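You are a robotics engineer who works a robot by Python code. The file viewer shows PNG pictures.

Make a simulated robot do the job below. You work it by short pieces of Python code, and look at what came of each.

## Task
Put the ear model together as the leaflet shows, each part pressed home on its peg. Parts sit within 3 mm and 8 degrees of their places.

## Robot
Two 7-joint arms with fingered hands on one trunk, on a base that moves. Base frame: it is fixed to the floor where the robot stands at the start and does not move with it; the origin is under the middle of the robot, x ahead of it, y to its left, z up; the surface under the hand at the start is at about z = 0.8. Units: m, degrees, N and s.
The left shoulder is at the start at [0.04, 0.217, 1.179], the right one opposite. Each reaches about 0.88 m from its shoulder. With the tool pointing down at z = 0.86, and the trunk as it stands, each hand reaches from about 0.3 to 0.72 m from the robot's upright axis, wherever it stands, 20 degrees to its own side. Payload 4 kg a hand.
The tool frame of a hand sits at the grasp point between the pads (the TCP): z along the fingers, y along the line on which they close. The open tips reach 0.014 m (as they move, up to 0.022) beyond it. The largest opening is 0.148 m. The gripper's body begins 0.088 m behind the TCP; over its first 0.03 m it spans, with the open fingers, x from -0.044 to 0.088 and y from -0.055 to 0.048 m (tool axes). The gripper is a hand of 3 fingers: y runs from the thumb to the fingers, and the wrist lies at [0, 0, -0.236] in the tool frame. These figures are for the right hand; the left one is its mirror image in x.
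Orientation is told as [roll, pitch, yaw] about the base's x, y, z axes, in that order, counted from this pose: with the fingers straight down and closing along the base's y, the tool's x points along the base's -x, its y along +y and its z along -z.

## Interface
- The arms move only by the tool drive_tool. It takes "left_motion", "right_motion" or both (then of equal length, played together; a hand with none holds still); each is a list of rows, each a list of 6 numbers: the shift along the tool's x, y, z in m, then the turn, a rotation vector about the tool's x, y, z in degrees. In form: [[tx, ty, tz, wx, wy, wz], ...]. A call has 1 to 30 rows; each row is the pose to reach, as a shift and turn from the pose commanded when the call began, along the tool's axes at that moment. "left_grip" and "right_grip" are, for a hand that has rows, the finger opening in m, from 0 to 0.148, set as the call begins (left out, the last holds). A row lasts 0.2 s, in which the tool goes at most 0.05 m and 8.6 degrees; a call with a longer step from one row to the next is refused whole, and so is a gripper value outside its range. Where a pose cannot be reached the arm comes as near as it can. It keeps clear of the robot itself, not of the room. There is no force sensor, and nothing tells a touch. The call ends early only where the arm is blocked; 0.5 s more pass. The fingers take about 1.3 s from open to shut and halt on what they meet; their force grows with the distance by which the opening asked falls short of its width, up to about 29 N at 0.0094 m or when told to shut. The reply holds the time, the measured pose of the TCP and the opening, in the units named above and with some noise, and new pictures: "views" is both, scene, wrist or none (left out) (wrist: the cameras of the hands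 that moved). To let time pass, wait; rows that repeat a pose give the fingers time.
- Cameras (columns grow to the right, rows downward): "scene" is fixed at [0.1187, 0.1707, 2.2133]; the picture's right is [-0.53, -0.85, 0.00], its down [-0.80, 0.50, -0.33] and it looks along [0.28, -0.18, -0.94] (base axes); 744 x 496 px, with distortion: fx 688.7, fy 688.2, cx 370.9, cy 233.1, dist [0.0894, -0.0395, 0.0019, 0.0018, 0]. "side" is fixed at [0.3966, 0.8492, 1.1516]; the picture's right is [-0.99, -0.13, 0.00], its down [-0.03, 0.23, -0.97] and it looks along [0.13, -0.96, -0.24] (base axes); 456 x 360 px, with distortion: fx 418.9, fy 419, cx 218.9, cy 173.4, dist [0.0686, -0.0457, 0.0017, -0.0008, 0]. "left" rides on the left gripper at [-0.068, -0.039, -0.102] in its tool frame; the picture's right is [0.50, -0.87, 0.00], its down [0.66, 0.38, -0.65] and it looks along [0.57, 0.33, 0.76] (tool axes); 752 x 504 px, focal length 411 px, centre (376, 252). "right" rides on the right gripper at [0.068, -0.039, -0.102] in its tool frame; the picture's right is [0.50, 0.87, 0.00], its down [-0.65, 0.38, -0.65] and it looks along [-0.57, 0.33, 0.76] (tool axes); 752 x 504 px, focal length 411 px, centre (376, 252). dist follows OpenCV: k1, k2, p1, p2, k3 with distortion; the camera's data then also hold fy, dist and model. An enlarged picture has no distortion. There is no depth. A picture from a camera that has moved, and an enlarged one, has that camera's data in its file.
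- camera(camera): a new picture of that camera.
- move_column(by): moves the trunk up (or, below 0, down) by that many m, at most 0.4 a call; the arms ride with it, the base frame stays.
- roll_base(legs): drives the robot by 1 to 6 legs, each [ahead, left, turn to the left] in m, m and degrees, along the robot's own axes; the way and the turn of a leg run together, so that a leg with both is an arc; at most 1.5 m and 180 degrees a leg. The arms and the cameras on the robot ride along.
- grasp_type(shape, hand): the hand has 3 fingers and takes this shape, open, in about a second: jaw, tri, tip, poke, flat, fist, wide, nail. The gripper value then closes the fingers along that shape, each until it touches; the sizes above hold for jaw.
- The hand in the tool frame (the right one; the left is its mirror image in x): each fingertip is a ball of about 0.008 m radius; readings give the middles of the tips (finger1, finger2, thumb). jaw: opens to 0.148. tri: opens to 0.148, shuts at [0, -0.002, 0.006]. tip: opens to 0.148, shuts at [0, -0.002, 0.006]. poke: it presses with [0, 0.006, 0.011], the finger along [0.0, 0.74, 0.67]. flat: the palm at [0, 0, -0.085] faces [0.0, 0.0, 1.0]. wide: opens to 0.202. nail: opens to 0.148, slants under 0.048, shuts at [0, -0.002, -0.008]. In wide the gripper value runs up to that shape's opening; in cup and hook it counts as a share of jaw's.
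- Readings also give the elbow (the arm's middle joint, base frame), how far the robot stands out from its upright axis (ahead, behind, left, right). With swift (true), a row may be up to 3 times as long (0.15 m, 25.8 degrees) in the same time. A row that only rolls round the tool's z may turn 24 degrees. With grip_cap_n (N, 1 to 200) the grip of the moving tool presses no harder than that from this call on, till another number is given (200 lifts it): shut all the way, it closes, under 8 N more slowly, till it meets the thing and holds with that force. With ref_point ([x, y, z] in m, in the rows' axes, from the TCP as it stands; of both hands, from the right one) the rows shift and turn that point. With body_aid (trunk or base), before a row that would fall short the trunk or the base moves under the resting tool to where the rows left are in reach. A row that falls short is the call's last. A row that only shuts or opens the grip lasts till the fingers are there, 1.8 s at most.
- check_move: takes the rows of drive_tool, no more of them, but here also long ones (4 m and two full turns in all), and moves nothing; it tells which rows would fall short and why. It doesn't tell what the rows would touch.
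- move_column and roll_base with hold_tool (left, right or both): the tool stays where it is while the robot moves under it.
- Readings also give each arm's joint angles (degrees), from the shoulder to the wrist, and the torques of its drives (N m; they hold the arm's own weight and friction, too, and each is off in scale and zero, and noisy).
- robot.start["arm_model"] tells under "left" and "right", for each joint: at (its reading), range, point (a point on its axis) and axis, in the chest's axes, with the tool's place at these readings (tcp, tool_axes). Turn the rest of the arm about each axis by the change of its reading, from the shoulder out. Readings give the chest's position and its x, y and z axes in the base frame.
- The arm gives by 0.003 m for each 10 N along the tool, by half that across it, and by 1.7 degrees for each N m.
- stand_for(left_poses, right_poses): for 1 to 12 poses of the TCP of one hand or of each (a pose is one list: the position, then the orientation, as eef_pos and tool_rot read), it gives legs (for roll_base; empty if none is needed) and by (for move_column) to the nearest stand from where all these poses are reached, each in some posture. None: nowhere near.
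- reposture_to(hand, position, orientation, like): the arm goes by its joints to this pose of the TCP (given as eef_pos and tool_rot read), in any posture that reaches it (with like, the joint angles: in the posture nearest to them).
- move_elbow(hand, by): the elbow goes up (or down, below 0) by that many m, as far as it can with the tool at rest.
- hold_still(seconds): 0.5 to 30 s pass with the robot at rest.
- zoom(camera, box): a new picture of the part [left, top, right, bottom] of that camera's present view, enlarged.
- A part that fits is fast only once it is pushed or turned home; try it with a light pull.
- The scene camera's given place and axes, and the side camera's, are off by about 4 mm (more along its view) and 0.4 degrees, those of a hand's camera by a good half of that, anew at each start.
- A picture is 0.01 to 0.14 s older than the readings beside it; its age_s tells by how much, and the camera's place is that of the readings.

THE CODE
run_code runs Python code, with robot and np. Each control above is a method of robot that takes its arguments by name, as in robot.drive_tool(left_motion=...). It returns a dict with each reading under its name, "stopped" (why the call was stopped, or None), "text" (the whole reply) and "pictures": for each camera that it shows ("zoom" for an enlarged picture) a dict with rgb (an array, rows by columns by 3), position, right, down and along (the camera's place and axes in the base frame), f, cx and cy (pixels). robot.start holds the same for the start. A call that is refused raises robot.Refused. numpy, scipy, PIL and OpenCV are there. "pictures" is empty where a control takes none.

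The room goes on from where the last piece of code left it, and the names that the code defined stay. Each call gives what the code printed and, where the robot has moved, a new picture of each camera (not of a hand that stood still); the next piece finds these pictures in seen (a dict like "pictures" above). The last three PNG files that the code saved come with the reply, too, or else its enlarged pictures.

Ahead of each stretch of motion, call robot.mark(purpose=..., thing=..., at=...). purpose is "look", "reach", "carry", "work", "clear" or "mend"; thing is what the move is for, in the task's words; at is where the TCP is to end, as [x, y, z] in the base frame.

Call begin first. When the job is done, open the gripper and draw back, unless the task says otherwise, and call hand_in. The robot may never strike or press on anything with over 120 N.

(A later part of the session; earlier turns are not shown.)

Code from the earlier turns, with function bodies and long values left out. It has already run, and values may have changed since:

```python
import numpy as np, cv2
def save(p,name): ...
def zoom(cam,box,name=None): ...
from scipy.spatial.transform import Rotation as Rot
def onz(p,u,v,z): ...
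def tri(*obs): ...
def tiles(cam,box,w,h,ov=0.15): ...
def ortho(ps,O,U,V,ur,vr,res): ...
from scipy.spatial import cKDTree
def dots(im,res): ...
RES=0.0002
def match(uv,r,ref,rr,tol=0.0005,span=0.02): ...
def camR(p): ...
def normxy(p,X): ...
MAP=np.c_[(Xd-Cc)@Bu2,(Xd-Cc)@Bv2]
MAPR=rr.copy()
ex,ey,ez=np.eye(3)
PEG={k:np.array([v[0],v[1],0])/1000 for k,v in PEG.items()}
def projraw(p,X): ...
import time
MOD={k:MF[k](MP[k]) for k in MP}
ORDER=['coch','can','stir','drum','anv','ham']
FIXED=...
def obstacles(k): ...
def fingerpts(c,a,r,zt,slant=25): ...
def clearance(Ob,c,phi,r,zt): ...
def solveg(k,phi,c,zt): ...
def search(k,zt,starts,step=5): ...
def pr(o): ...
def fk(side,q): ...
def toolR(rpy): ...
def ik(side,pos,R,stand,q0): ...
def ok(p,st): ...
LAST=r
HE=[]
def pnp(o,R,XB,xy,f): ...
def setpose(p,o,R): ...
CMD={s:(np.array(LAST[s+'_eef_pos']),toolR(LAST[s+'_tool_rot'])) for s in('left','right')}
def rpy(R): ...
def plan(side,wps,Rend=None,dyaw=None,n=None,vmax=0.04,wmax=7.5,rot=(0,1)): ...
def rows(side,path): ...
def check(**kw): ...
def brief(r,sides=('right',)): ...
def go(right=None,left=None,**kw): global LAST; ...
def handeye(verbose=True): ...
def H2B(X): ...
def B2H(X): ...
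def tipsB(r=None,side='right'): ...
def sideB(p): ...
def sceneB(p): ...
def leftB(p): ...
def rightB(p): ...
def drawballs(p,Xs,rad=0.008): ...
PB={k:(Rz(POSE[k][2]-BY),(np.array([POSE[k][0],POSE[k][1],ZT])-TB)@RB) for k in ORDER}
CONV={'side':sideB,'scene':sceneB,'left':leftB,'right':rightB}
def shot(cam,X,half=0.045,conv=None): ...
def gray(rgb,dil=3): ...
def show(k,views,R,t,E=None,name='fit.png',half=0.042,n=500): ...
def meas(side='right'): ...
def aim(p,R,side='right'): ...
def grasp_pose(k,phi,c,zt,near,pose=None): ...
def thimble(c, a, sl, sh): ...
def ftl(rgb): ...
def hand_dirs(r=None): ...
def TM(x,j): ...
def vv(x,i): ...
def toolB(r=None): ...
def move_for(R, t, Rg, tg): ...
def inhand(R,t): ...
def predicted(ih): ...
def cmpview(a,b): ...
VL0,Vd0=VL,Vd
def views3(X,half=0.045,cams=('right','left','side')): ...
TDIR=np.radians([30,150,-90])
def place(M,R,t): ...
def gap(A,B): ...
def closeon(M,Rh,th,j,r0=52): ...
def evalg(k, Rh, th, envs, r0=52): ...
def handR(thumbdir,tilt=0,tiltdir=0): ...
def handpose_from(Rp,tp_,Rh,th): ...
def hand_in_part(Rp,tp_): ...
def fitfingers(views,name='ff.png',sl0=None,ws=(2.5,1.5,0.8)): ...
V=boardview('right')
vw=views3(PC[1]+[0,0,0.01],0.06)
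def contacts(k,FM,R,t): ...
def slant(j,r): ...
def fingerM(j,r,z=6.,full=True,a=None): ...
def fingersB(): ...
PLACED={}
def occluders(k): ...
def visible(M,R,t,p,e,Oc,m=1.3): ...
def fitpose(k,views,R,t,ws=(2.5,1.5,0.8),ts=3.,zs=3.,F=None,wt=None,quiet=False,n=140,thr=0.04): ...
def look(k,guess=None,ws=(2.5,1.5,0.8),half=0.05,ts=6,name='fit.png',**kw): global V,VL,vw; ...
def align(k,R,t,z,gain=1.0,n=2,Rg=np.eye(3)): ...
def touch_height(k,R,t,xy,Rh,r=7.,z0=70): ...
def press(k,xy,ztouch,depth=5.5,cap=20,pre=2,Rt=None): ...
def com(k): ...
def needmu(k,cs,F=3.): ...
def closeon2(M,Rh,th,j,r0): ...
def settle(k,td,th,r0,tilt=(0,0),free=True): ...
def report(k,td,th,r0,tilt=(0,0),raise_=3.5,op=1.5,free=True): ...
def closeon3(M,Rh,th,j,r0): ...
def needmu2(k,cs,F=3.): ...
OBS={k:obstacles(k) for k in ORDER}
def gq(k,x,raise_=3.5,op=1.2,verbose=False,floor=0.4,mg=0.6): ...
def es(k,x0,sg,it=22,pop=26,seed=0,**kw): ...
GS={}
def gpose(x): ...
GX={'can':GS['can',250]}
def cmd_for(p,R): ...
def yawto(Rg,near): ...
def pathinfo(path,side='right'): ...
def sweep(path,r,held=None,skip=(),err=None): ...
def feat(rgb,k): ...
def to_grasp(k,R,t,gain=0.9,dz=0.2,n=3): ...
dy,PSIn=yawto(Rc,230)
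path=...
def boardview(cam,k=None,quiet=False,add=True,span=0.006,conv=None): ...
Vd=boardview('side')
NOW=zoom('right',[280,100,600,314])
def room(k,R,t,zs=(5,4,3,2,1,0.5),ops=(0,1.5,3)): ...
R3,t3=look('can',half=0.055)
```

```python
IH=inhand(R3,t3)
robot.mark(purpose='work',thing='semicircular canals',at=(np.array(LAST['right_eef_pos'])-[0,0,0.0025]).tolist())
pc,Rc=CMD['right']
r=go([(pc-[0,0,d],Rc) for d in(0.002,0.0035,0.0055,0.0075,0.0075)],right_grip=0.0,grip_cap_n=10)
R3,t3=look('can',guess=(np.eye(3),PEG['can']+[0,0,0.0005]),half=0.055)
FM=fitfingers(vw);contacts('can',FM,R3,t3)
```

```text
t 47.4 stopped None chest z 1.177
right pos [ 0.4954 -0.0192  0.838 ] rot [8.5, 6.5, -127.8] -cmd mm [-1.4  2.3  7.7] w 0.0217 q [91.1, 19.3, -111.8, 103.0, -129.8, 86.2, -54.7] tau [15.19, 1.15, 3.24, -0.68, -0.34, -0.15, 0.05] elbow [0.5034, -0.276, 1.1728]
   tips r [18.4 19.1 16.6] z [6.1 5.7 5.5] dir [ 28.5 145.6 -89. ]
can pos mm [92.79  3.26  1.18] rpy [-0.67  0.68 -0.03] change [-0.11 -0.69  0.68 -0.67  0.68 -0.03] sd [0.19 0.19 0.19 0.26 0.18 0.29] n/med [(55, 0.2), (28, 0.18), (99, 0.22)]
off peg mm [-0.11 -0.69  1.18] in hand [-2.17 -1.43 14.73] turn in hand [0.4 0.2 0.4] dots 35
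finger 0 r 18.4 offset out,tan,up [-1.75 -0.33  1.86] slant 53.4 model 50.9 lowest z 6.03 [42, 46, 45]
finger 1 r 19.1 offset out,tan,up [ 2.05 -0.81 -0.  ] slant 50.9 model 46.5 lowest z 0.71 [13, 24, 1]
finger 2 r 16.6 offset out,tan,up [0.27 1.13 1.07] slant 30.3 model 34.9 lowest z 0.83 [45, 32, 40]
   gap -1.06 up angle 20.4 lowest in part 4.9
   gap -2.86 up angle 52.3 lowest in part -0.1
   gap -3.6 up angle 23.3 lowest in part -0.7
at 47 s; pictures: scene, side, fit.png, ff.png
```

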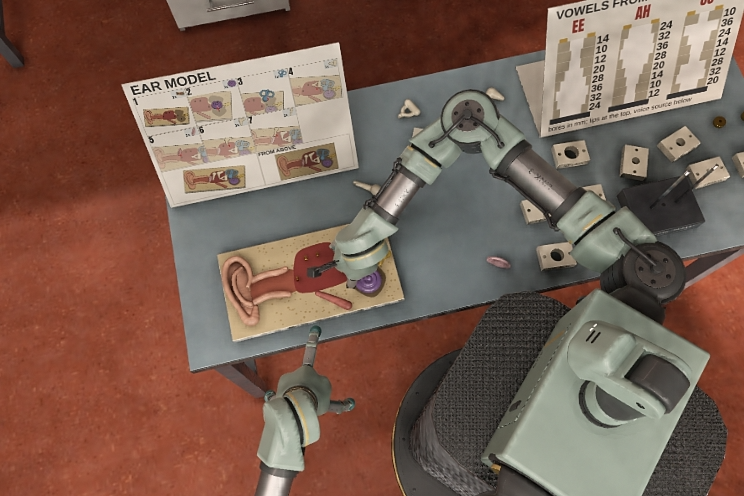

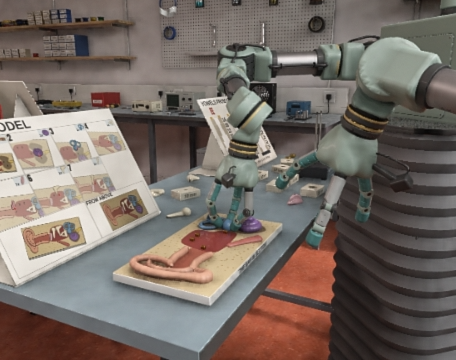

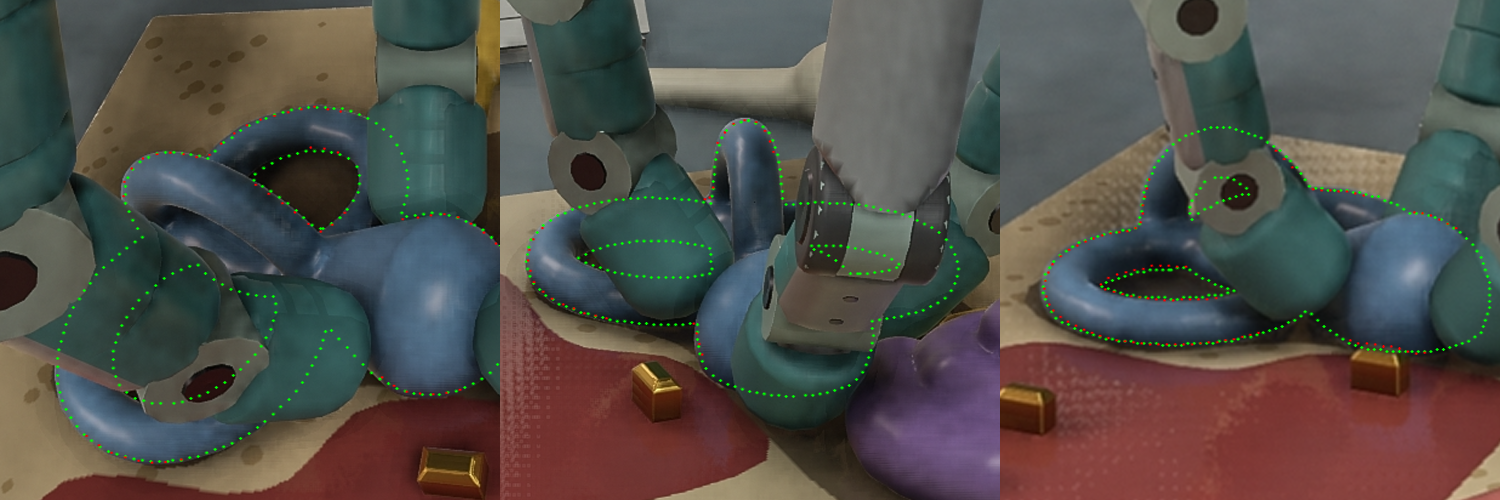

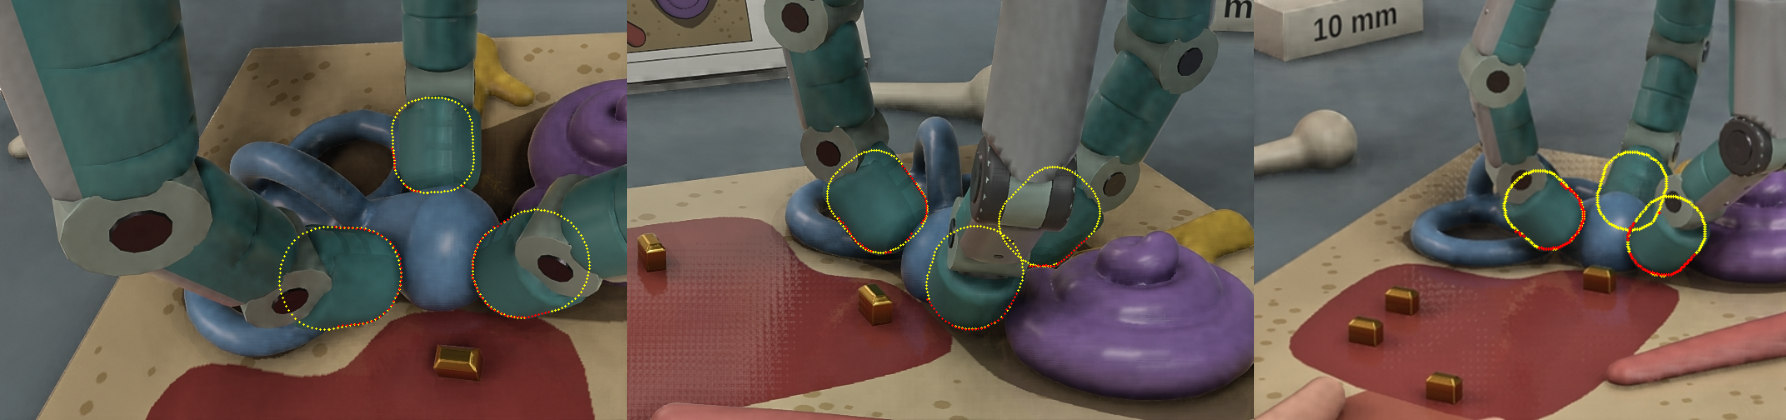

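```python
Rs_,ts_=R3,t3;print('cam before',V['o']*1000)
pc,Rc=CMD['right']
r=go([(pc+[0,0,d],Rc) for d in(0.003,0.0055,0.0075,0.009)],right_grip=0.0,grip_cap_n=3)
R3,t3=look('can',guess=(Rs_,ts_+[0,0,0.001]),half=0.055,ws=(3,2,1.2,.8));print('cam after',V['o']*1000)
NOW=zoom('right',[280,100,600,314]);save(NOW,'now.png')
```

```text
cam before [ 25.6919 -30.0008 117.2645]
t 48.9 stopped None chest z 1.1756
right pos [ 0.4968 -0.0209  0.8414] rot [8.4, 6.3, -128.0] -cmd mm [0.  0.6 2.1] w 0.0208 q [91.6, 19.4, -111.7, 103.2, -129.3, 86.5, -54.9] tau [21.96, 2.16, 7.18, -0.93, -0.52, -0.16, 0.01] elbow [0.5049, -0.2786, 1.1777]
   tips r [18.  19.4 19.1] z [6.4 6.4 6.5] dir [ 29.5 152.6 -91.5]
can pos mm [92.59  3.18  1.43] rpy [-0.92  0.46 -0.34] change [-0.2  -0.08 -0.74 -0.25 -0.22 -0.31] sd [0.19 0.15 0.17 0.23 0.2  0.26] n/med [(65, 0.17), (40, 0.17), (111, 0.2)]
off peg mm [-0.31 -0.77  1.43] in hand [-1.83 -4.14 17.57] turn in hand [0.5 0.1 0.5] dots 33
cam after [ 25.2517 -28.8349 120.4434]
at 49 s; pictures: scene, right, side, fit.png, now.png
```

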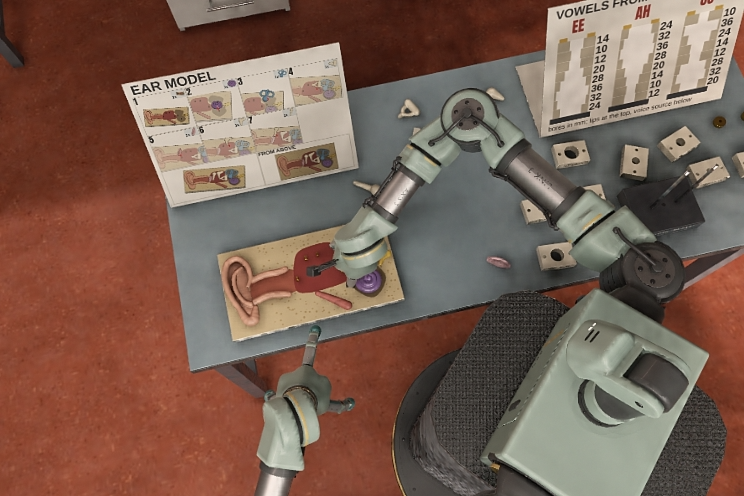

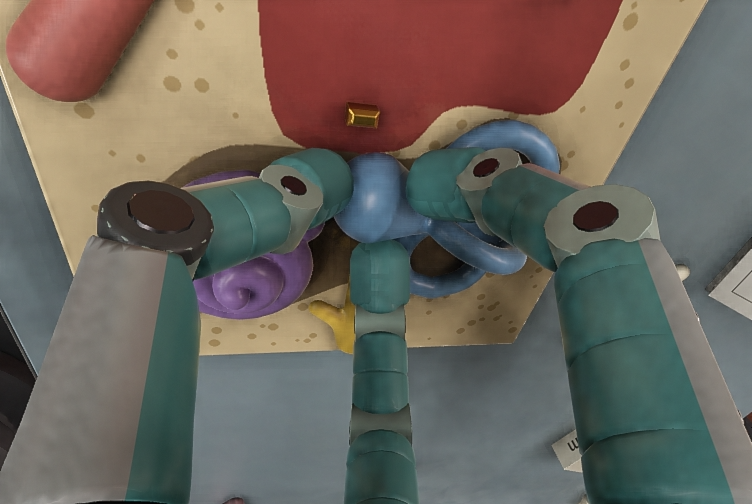

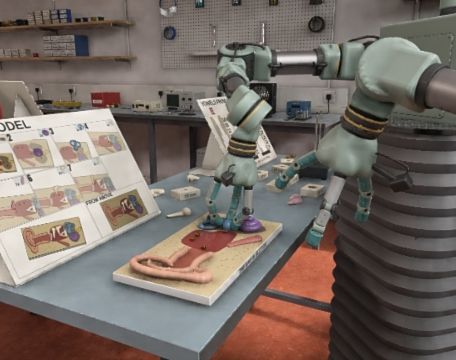

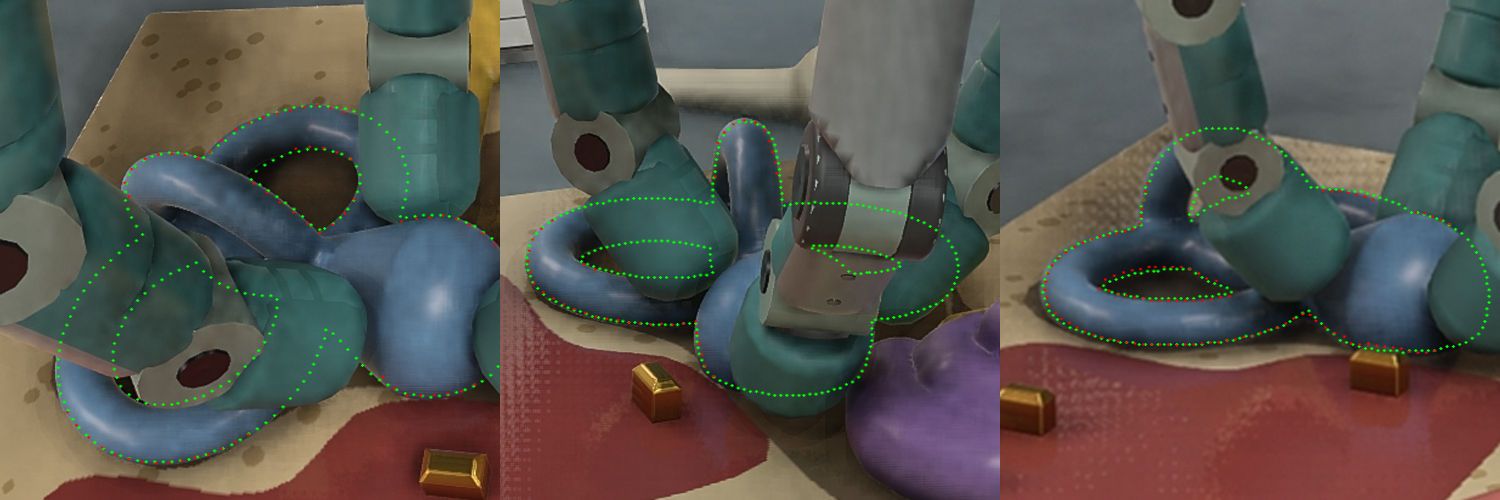

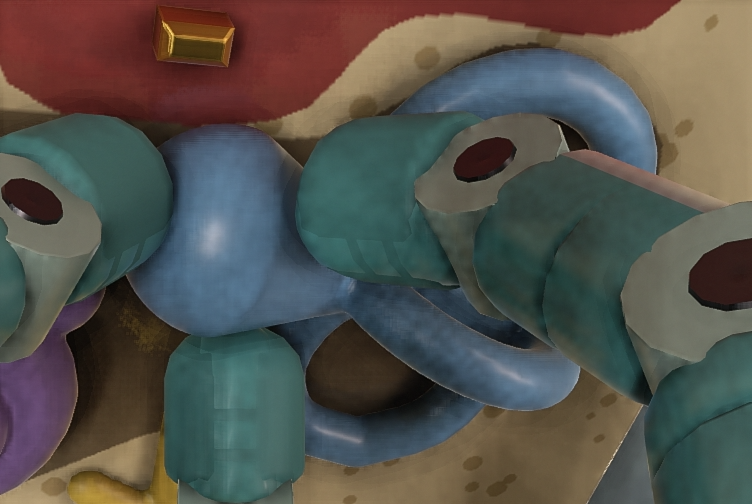

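```python
pc,Rc=CMD['right']
r=go([(pc-[0,0,d],Rc) for d in(0.0,0.003,0.006,0.0075,0.0075)],right_grip=0.0,grip_cap_n=15)
R3,t3=look('can',guess=(R3,t3),half=0.055,ws=(2,1.2,.8));print('cam',V['o']*1000)
FM=fitfingers(vw)
```

```text
t 50.0 stopped None chest z 1.1775
right pos [ 0.4967 -0.0207  0.8409] rot [8.7, 6.8, -127.8] -cmd mm [-0.1  0.8  9.1] w 0.0207 q [91.5, 19.4, -111.8, 103.1, -129.8, 86.3, -54.6] tau [14.07, 1.83, 3.12, -1.31, -0.35, -0.5, 0.04] elbow [0.5029, -0.2764, 1.1763]
   tips r [15.3 18.2 17.2] z [5.5 6.2 5. ] dir [ 32.8 149.4 -93. ]
can pos mm [92.56  3.1   1.41] rpy [-0.77  0.22 -0.29] change [-0.03 -0.07 -0.03  0.16 -0.24  0.05] sd [0.18 0.15 0.16 0.21 0.21 0.25] n/med [(68, 0.19), (45, 0.15), (112, 0.2)]
off peg mm [-0.34 -0.85  1.41] in hand [-2.02 -4.04 17.07] turn in hand [ 0.6 -0.6  0.6] dots 33
cam [ 25.7195 -29.5204 120.1882]
finger 0 r 15.3 offset out,tan,up [-1.82  1.72  1.79] slant 52.9 model 52.8 lowest z 9.03 [41, 39, 47]
finger 1 r 18.2 offset out,tan,up [-1.97 -1.53  1.36] slant 49.2 model 47.1 lowest z 4.19 [35, 17, 16]
finger 2 r 17.2 offset out,tan,up [ 0.44 -1.22  0.4 ] slant 30.8 model 34.4 lowest z 3.42 [43, 31, 42]
at 50 s; pictures: scene, side, fit.png, ff.png
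```

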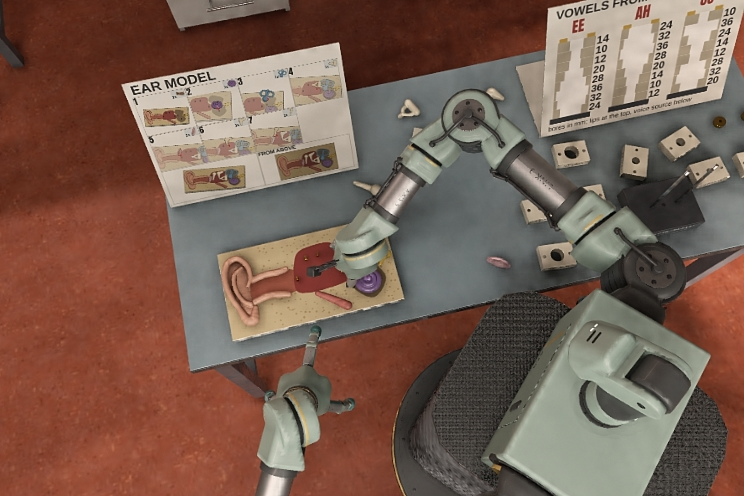

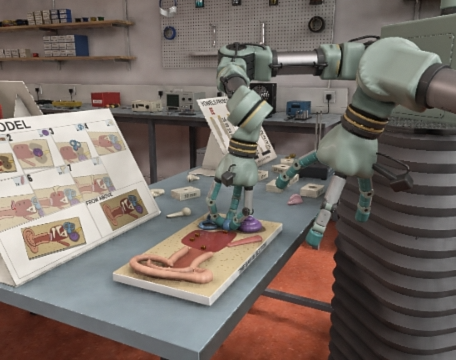

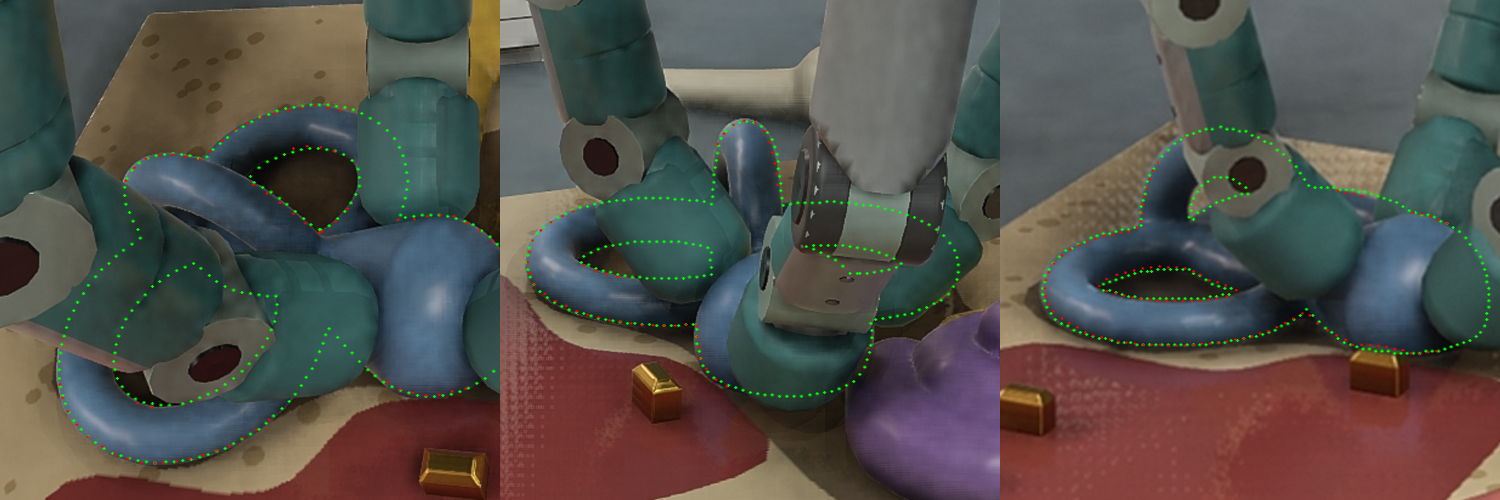

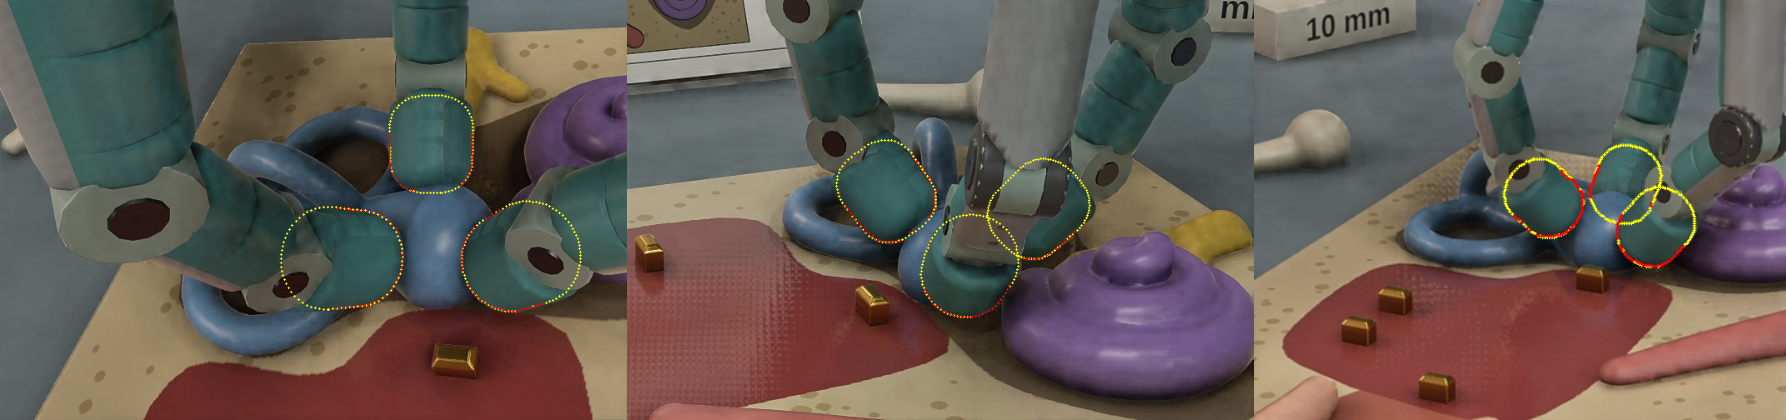

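```python
PLACED['can']=(R3.copy(),t3.copy())
def obstacles2(k):
    L=[FIXED]
    for j in ORDER:
        if j==k: continue
        c=np.r_[PEG[j]*1000,0]
        if j in PLACED: L.append(place(MOD[j],PLACED[j][0],PLACED[j][1]*1000))
        elif ORDER.index(j)<ORDER.index(k): L.append(MOD[j]+c+[0,0,0.7,0])
        else: L.append(np.array([[0,y,z,3] for y in(-2.5,0,2.5) for z in(1,4.2)])+c)
    return np.vstack(L)-np.r_[PEG[k]*1000,0]
OBS['stir']=obstacles2('stir')
t0=time.time()
for n,x in enumerate([[186,-13,-1,14.5,1,-3,30.5],[72,-12,-.8,14.1,-3,-.7,30.3],[309.5,-11.8,-.2,14.4,.6,.8,30.6],[196,-11,-1,14.5,1,-3,28],[315,-11,-1,14.5,1,0,28]]):
    for sd in(0,1): GS['stir',n,sd]=es('stir',x,[3,1,1,.5,2,2,.7],it=18,seed=sd,raise_=4.5,floor=0.2,mg=0.3,op=1.0)
print(time.time()-t0)
```

```text
stir [190.6 -12.3  -1.8  13.9   0.6  -2.9  30.8] cost 0.80 mu 0.79 r  30.9  31.0  30.8 | up  24.8  28.2  38.0 | floor   0.3   1.1   0.2 | own   3.5   3.6   3.2 | seat  -2.1   1.4  16.9 | raised   0.9   3.6  18.2
stir [189.9 -12.1  -1.9  13.9   0.9  -2.7  31. ] cost 0.79 mu 0.79 r  31.2  30.9  31.1 | up  24.7  27.5  38.0 | floor   0.4   0.9   0.2 | own   3.5   3.6   3.2 | seat  -2.5   1.4  17.1 | raised   0.6   3.6  18.4
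stir [ 73.4 -11.7  -1.6  14.3  -0.6  -0.7  30.4] cost 0.84 mu 0.84 r  30.1  30.3  30.5 | up  26.1  33.7  29.7 | floor   0.2   0.3   2.2 | own   3.6   2.9   3.4 | seat  -1.9  14.6  -2.1 | raised   0.9  16.9   1.5
stir [ 73.6 -11.7  -1.2  14.   -1.8  -0.1  30.7] cost 0.85 mu 0.83 r  30.3  30.3  30.7 | up  25.7  33.5  26.6 | floor   0.2   0.5   1.1 | own   3.6   2.9   3.5 | seat  -2.0  15.1  -3.1 | raised   0.7  17.3   0.4
stir [309.6 -11.6  -0.6  14.3   0.9   0.9  30.7] cost 0.78 mu 0.76 r  30.4  31.1  30.8 | up  33.5  26.5  29.5 | floor   0.2   1.0   1.6 | own   3.0   3.6   3.6 | seat  15.4  -3.1   2.3 | raised  17.6   0.3   4.0
stir [310.2 -11.4  -0.5  14.2   1.1   1.2  30.8] cost 0.77 mu 0.77 r  30.6  30.8  30.9 | up  33.5  26.1  28.7 | floor   0.2   1.0   1.4 | own   3.0   3.6   3.6 | seat  15.2  -3.0   1.6 | raised  17.5   0.4   3.3
stir [189.8 -12.7  -1.5  14.6  -0.4  -4.   30.5] cost 0.81 mu 0.81 r  30.6  30.5  30.7 | up  27.4  33.2  38.9 | floor   0.6   2.7   0.2 | own   3.4   3.5   3.2 | seat  -1.8   3.2  17.5 | raised   1.2   5.3  18.7
stir [190.  -12.1  -2.2  13.6   1.1  -2.3  31.1] cost 0.80 mu 0.78 r  31.6  30.9  31.0 | up  23.8  26.1  37.7 | floor   0.2   0.4   0.2 | own   3.5   3.7   3.3 | seat  -2.7   1.1  16.9 | raised   0.4   3.3  18.2
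stir [310.2 -11.8  -0.2  14.3   0.4   0.8  30.8] cost 0.78 mu 0.77 r  30.4  30.7  31.0 | up  33.3  26.1  30.1 | floor   0.2   0.8   1.9 | own   3.0   3.5   3.6 | seat  15.4  -3.0   2.1 | raised  17.6   0.4   3.8
stir [310.6 -11.9  -0.1  14.6  -0.3   0.3  30.4] cost 0.79 mu 0.78 r  30.1  30.5  30.7 | up  33.6  26.9  32.5 | floor   0.3   0.8   2.7 | own   3.0   3.5   3.5 | seat  15.3  -2.7   2.6 | raised  17.6   0.6   4.4
76.13584208488464
at 50 s; pictures: none, as the robot has not moved
```

```python
za=zoom('scene',[470,0,620,150]);zb=zoom('side',[180,90,290,185]);zc=zoom('left',[130,290,400,480])
```

```text
at 50 s; pictures: 657_zoom.png, 658_zoom.png, 659_zoom.png
```

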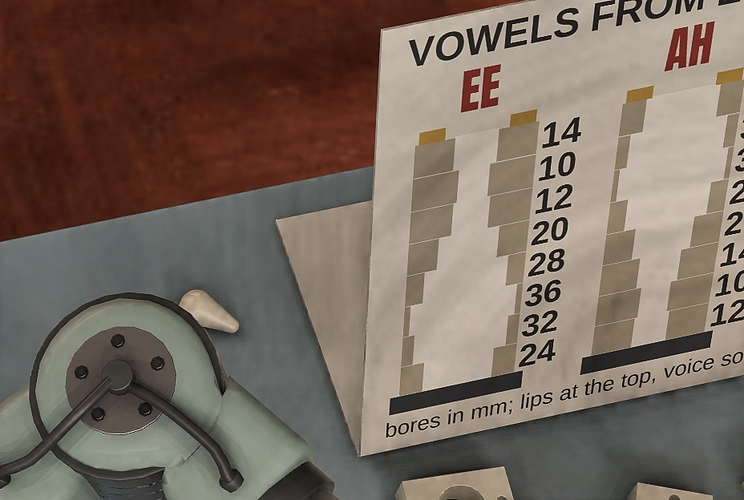

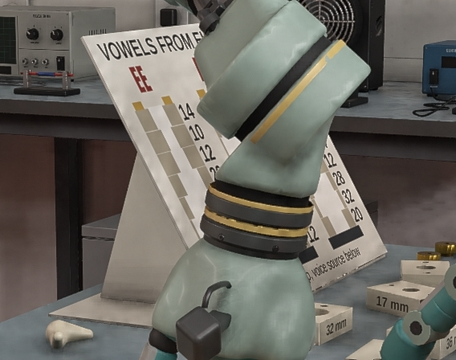

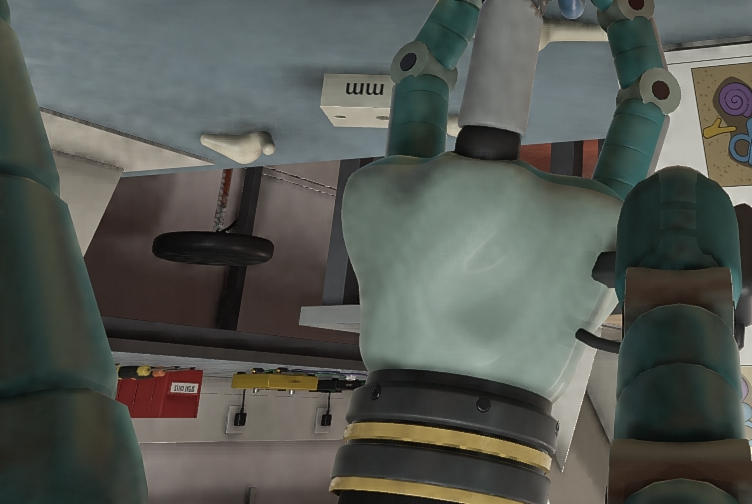

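```python
VTL=B2H(tri((sceneB(za),381,29),(sideB(zb),83,38))[0]);print('vowel TL',VTL,tri((sceneB(za),381,29),(sideB(zb),83,38))[1])
VBL=B2H(onz(sceneB(za),360,456,-0.014));VF=B2H(onz(sceneB(za),276,221,-0.016));print(VBL,VF,B2H(onz(sideB(zb),49,313,-0.016)))
vdir=B2H(onz(sceneB(za),744,378,-0.014))-VBL;vdir/=np.linalg.norm(vdir);print(vdir)
def sheet(a,b,d,L,step=0.012):
    n1=int(np.linalg.norm(b-a)/step)+2;return np.vstack([np.linspace(a,b,n1)+d*s for s in np.arange(0,L,step)])
EBR=np.array([0.6824,-0.1517,0.807])+[0.001,0,0.0016];ETR=np.array([0.825,-0.2036,1.067])+[0.001,0,0.0016];edir=np.array([0.342,0.94,0])
back=(ETR-EBR)*[1,1,0];vb=(VTL-VBL)*[1,1,0]
ROOM=np.vstack([sheet(EBR,ETR,edir,0.42),sheet(EBR,EBR+back*1.25,edir,0.05),sheet(VBL,VTL,vdir,0.42),sheet(VBL,VF,vdir,0.05)]+
   [sheet(VBL+(VTL-VBL)*f+vdir*0.035,VBL+vb*1.1+(VTL-VBL)*[0,0,f]+vdir*0.035,vdir,0.013) for f in np.arange(0.05,0.8,0.05)]+[np.linspace([0.27,-0.60,0.83],[0.27,-0.60,1.03],20)])
BODY=np.array([[0,0,z,r_] for z,r_ in[(-0.115,0.058),(-0.14,0.052),(-0.18,0.042),(-0.21,0.055),(-0.245,0.068)]]+[[0.075,-0.043,-0.115,0.024],[0.055,-0.032,-0.14,0.018]]+[[0.052*np.cos(a),0.052*np.sin(a),-0.042,0.016] for a in TDIR])
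def roomcheck(path):
    T=cKDTree(ROOM);out=[]
    for pp,R in path: out.append(int(1000*(T.query(BODY[:,:3]@R.T+pp)[0]-BODY[:,3]).min()))
    print('room mm',out)
GX['stir']=GS['stir',0,0]
p,Rg=handpose_from(*PB['stir'],*gpose(GX['stir']));print(p,rpy(Rg))
ERR=np.array([-0.8,1.2,2.7])/1000
pc,Rc=p+[0,0,0.016]-ERR,Rg;p0=CMD['right'][0];dy,PSIn=yawto(Rc,196)
path=plan('right',[p0+[0,0,0.075],p0+[0,0,0.09],[0.53,-0.25,0.91],[0.58,-0.36,0.90],pc+[-0.03,-0.01,0.05],pc+[0,0,0.04],pc],Rend=Rc,dyaw=dy,n=18,rot=(0.1,0.7))
pathinfo(path);sweep(path,36);roomcheck(path);check(right=path+[(pc-[0,0,0.018],Rc)])
```

```text
vowel TL [ 0.6707 -0.5909  1.066 ] [np.float64(1.2), np.float64(1.2)]
[ 0.5278 -0.5402  0.8079] [ 0.7083 -0.6031  0.8059] [ 0.7078 -0.5983  0.8059]
[-0.3398 -0.9405  0.0001]
[ 0.7457 -0.3269  0.8165] [   2.921     0.1024 -163.3619]
max step mm 36.2 deg 4.3
clearance [-2.9, 6.9, 24.2, 36.1, 51.6, 60.9, 68.8, 85.3, 93.6, 82.1, 60.1, 50.3, 49.0, 43.4, 36.4, 25.3, 16.3, 12.9]
room mm [188, 193, 201, 198, 183, 164, 145, 132, 124, 121, 96, 77, 63, 54, 52, 56, 61, 63]
every row is in reach
right fingertips at the last pose, as now bent (base frame): [[0.761, -0.331, 0.811], [0.733, -0.34, 0.81], [0.741, -0.31, 0.809]]
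at 50 s; pictures: scene, side
```

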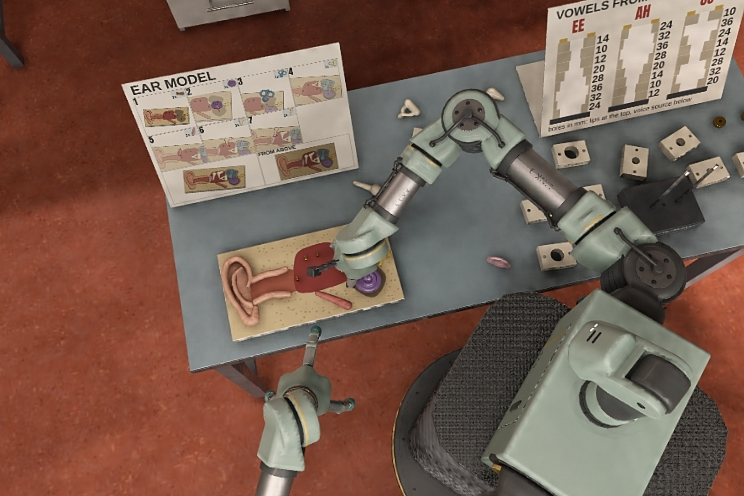

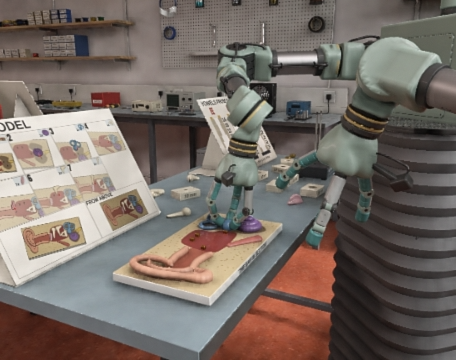

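```python
def leave(thing,w,rises=(0.007,0.016,0.028,0.040)):
    pc,Rc=CMD['right'];robot.mark(purpose='clear',thing=thing,at=(pc+ERR+[0,0,rises[-1]]).tolist())
    return go([(pc+[0,0,d],Rc) for d in rises],right_grip=w)
r=leave('semicircular canals',0.025)
R5,t5=look('can',guess=PLACED['can'],half=0.055,ws=(2,1.2,.8),name='fit2.png');PLACED['can']=(R5,t5)
R6,t6=look('coch',guess=PLACED['coch'],half=0.055,ws=(2,1.2,.8),name='fit3.png');PLACED['coch']=(R6,t6)
p0=CMD['right'][0]
path=plan('right',[p0+[0.005,-0.03,0.03],[0.53,-0.25,0.91],[0.58,-0.36,0.90],pc+[-0.03,-0.01,0.05],pc+[0,0,0.04],pc],Rend=Rc,dyaw=dy,n=16,rot=(0.0,0.7))
pathinfo(path);sweep(path,37);roomcheck(path)
```

```text
t 51.4 stopped None chest z 1.1773
right pos [ 0.497  -0.0202  0.8713] rot [8.5, 6.3, -128.0] -cmd mm [ 0.2  1.3 -0.5] w 0.0243 q [95.1, 20.0, -110.6, 104.8, -126.6, 88.5, -56.2] tau [20.15, 0.75, 6.65, -0.24, -0.17, -0.11, 0.05] elbow [0.5002, -0.2809, 1.1999]
   tips r [19.7 19.7 20.7] z [6.4 6.3 5.8] dir [ 30.9 152.8 -90.3]
can pos mm [92.81  3.43  0.96] rpy [-0.29  0.41  0.  ] change [ 0.24  0.32 -0.45  0.48  0.19  0.29] sd [0.14 0.11 0.11 0.14 0.14 0.2 ] n/med [(85, 0.2), (111, 0.16), (167, 0.33)]
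off peg mm [-0.09 -0.52  0.96] in hand [-5.95 -8.05 47.42] turn in hand [0.  0.4 0.2] dots 29
coch pos mm [117.7  -38.15   0.64] rpy [ 0.26  0.33 -0.04] change [-0.04 -0.22  0.1  -0.14 -0.12 -0.78] sd [0.08 0.09 0.06 0.19 0.17 0.85] n/med [(66, 0.09), (159, 0.14), (189, 0.12)]
off peg mm [-0.2  -0.1   0.64] in hand [-43.16 -37.97  39.11] turn in hand [-0.5  0.5  0.2] dots 29
max step mm 38.0 deg 4.1
clearance [27.0, 27.4, 33.1, 50.2, 53.3, 70.4, 87.0, 90.1, 64.8, 50.5, 51.9, 43.3, 40.1, 27.7, 17.6, 13.6]
room mm [203, 198, 188, 171, 152, 138, 130, 128, 110, 89, 71, 58, 52, 55, 60, 63]
at 51 s; pictures: scene, right, side, fit2.png, fit3.png
```

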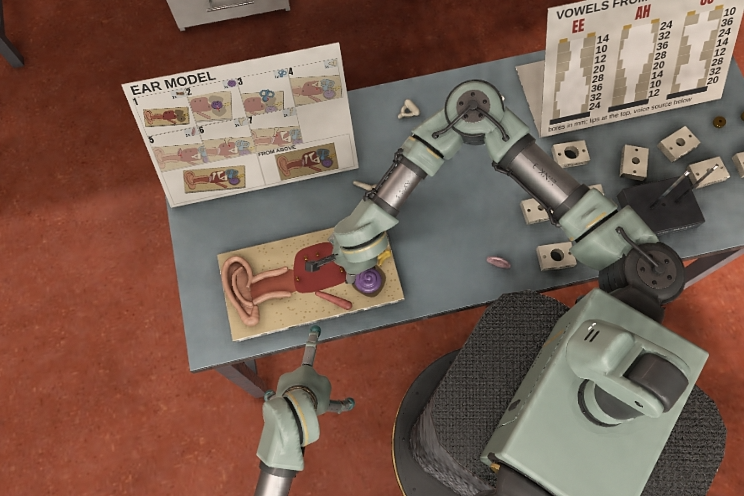

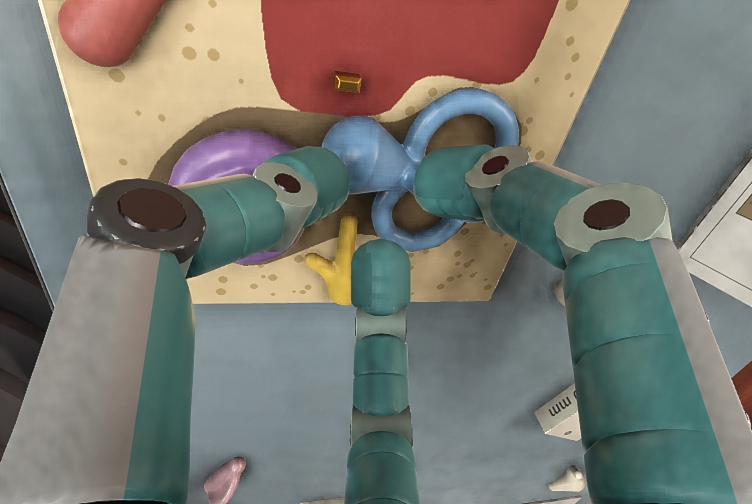

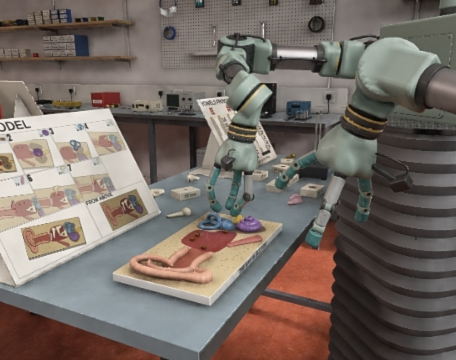

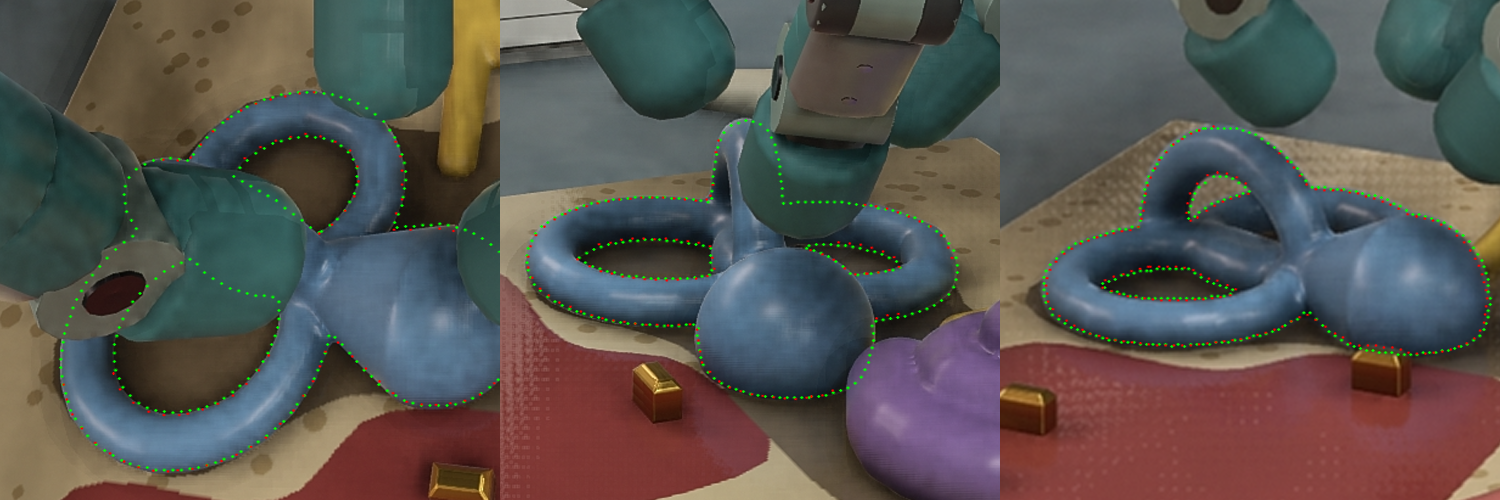

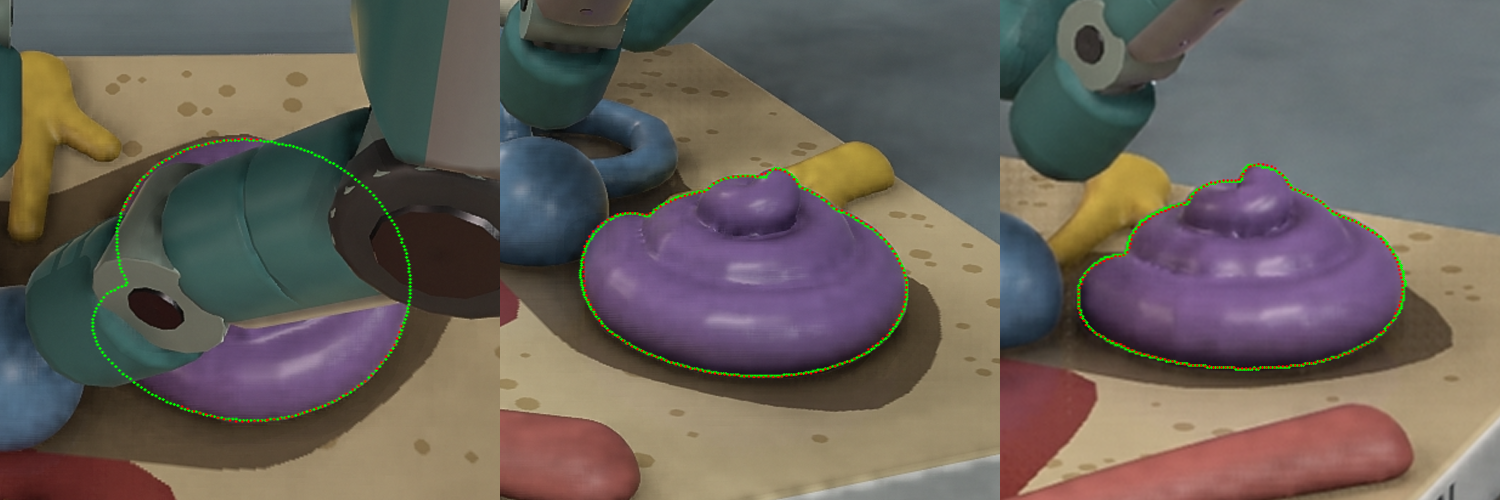

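```python
robot.mark(purpose='reach',thing='stirrup',at=p.tolist())
r=go(path,right_grip=0.058);PSI=PSIn
IH=inhand(*PB['stir'])
R3,t3=look('stir',guess=PB['stir'],half=0.06,ts=0.3,zs=0.5,ws=(4,2.5,1.5,.8))
Rr,tr,E=fitpose('stir',vw[:1],R3,t3,ts=0.2,zs=3);Rl,tl,E=fitpose('stir',vw[1:],R3,t3,ts=0.2,zs=.3)
print('hand in part',hand_in_part(R3,t3)[1],hand_in_part(Rr,tr)[1],GX['stir'])
FM=fitfingers(vw)
```

```text
t 55.7 stopped None chest z 1.1778
right pos [ 0.7472 -0.3274  0.8329] rot [3.1, 0.1, -163.4] -cmd mm [0.7 0.7 3.1] w 0.0577 q [87.5, 43.0, -111.3, 51.2, -104.3, 84.7, -99.7] tau [20.82, 2.01, 4.84, -1.2, -0.14, -0.11, -0.02] elbow [0.4946, -0.4274, 1.1555]
   tips r [36.8 36.6 37.4] z [6.4 4.9 5.5] dir [ 29.5 151.5 -89.4]
right camera from readings: board not seen
stir pos mm [315.89 343.83 -19.33] rpy [ 0.    0.21 24.21] change [ 0.4  -0.25 -0.08 -0.09  0.19 -0.18] sd [0.08 0.08 0.06 0.17 0.14 0.23] n/med [(146, 0.14), (153, 0.09), (126, 0.22)]
off peg mm [248.99 347.83 -19.33] in hand [-2.23 10.03 30.96] turn in hand [0.2 0.  0.2] dots None
stir pos mm [315.66 343.9  -18.59] rpy [ 0.    0.2  24.31] change [-0.23  0.07  0.74  0.01 -0.01  0.1 ] sd [0.2  0.11 0.33 0.2  0.19 0.26] n/med [(146, 0.06)]
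stir pos mm [315.47 344.15 -19.4 ] rpy [ 0.    0.22 24.55] change [-0.41  0.31 -0.08  0.    0.01  0.34] sd [0.28 0.22 0.1  0.15 0.14 0.37] n/med [(151, 0.08), (124, 0.12)]
hand in part [-12.0043  -0.0591  30.3314] [-11.8133  -0.1917  29.5937] [190.642  -12.2992  -1.8139  13.9189   0.6499  -2.852   30.825 ]
finger 0 r 36.8 offset out,tan,up [ 0.38 -1.84 -1.21] slant 39.0 model 39.9 lowest z -3.65 [24, 17, 26]
finger 1 r 36.6 offset out,tan,up [-0.22  1.41 -1.56] slant 42.2 model 36.0 lowest z -2.99 [54, 62, 76]
finger 2 r 37.4 offset out,tan,up [-1.3   0.87 -0.55] slant 23.0 model 20.3 lowest z -4.23 [44, 66, 79]
at 56 s; pictures: scene, right, side, fit.png, ff.png
```

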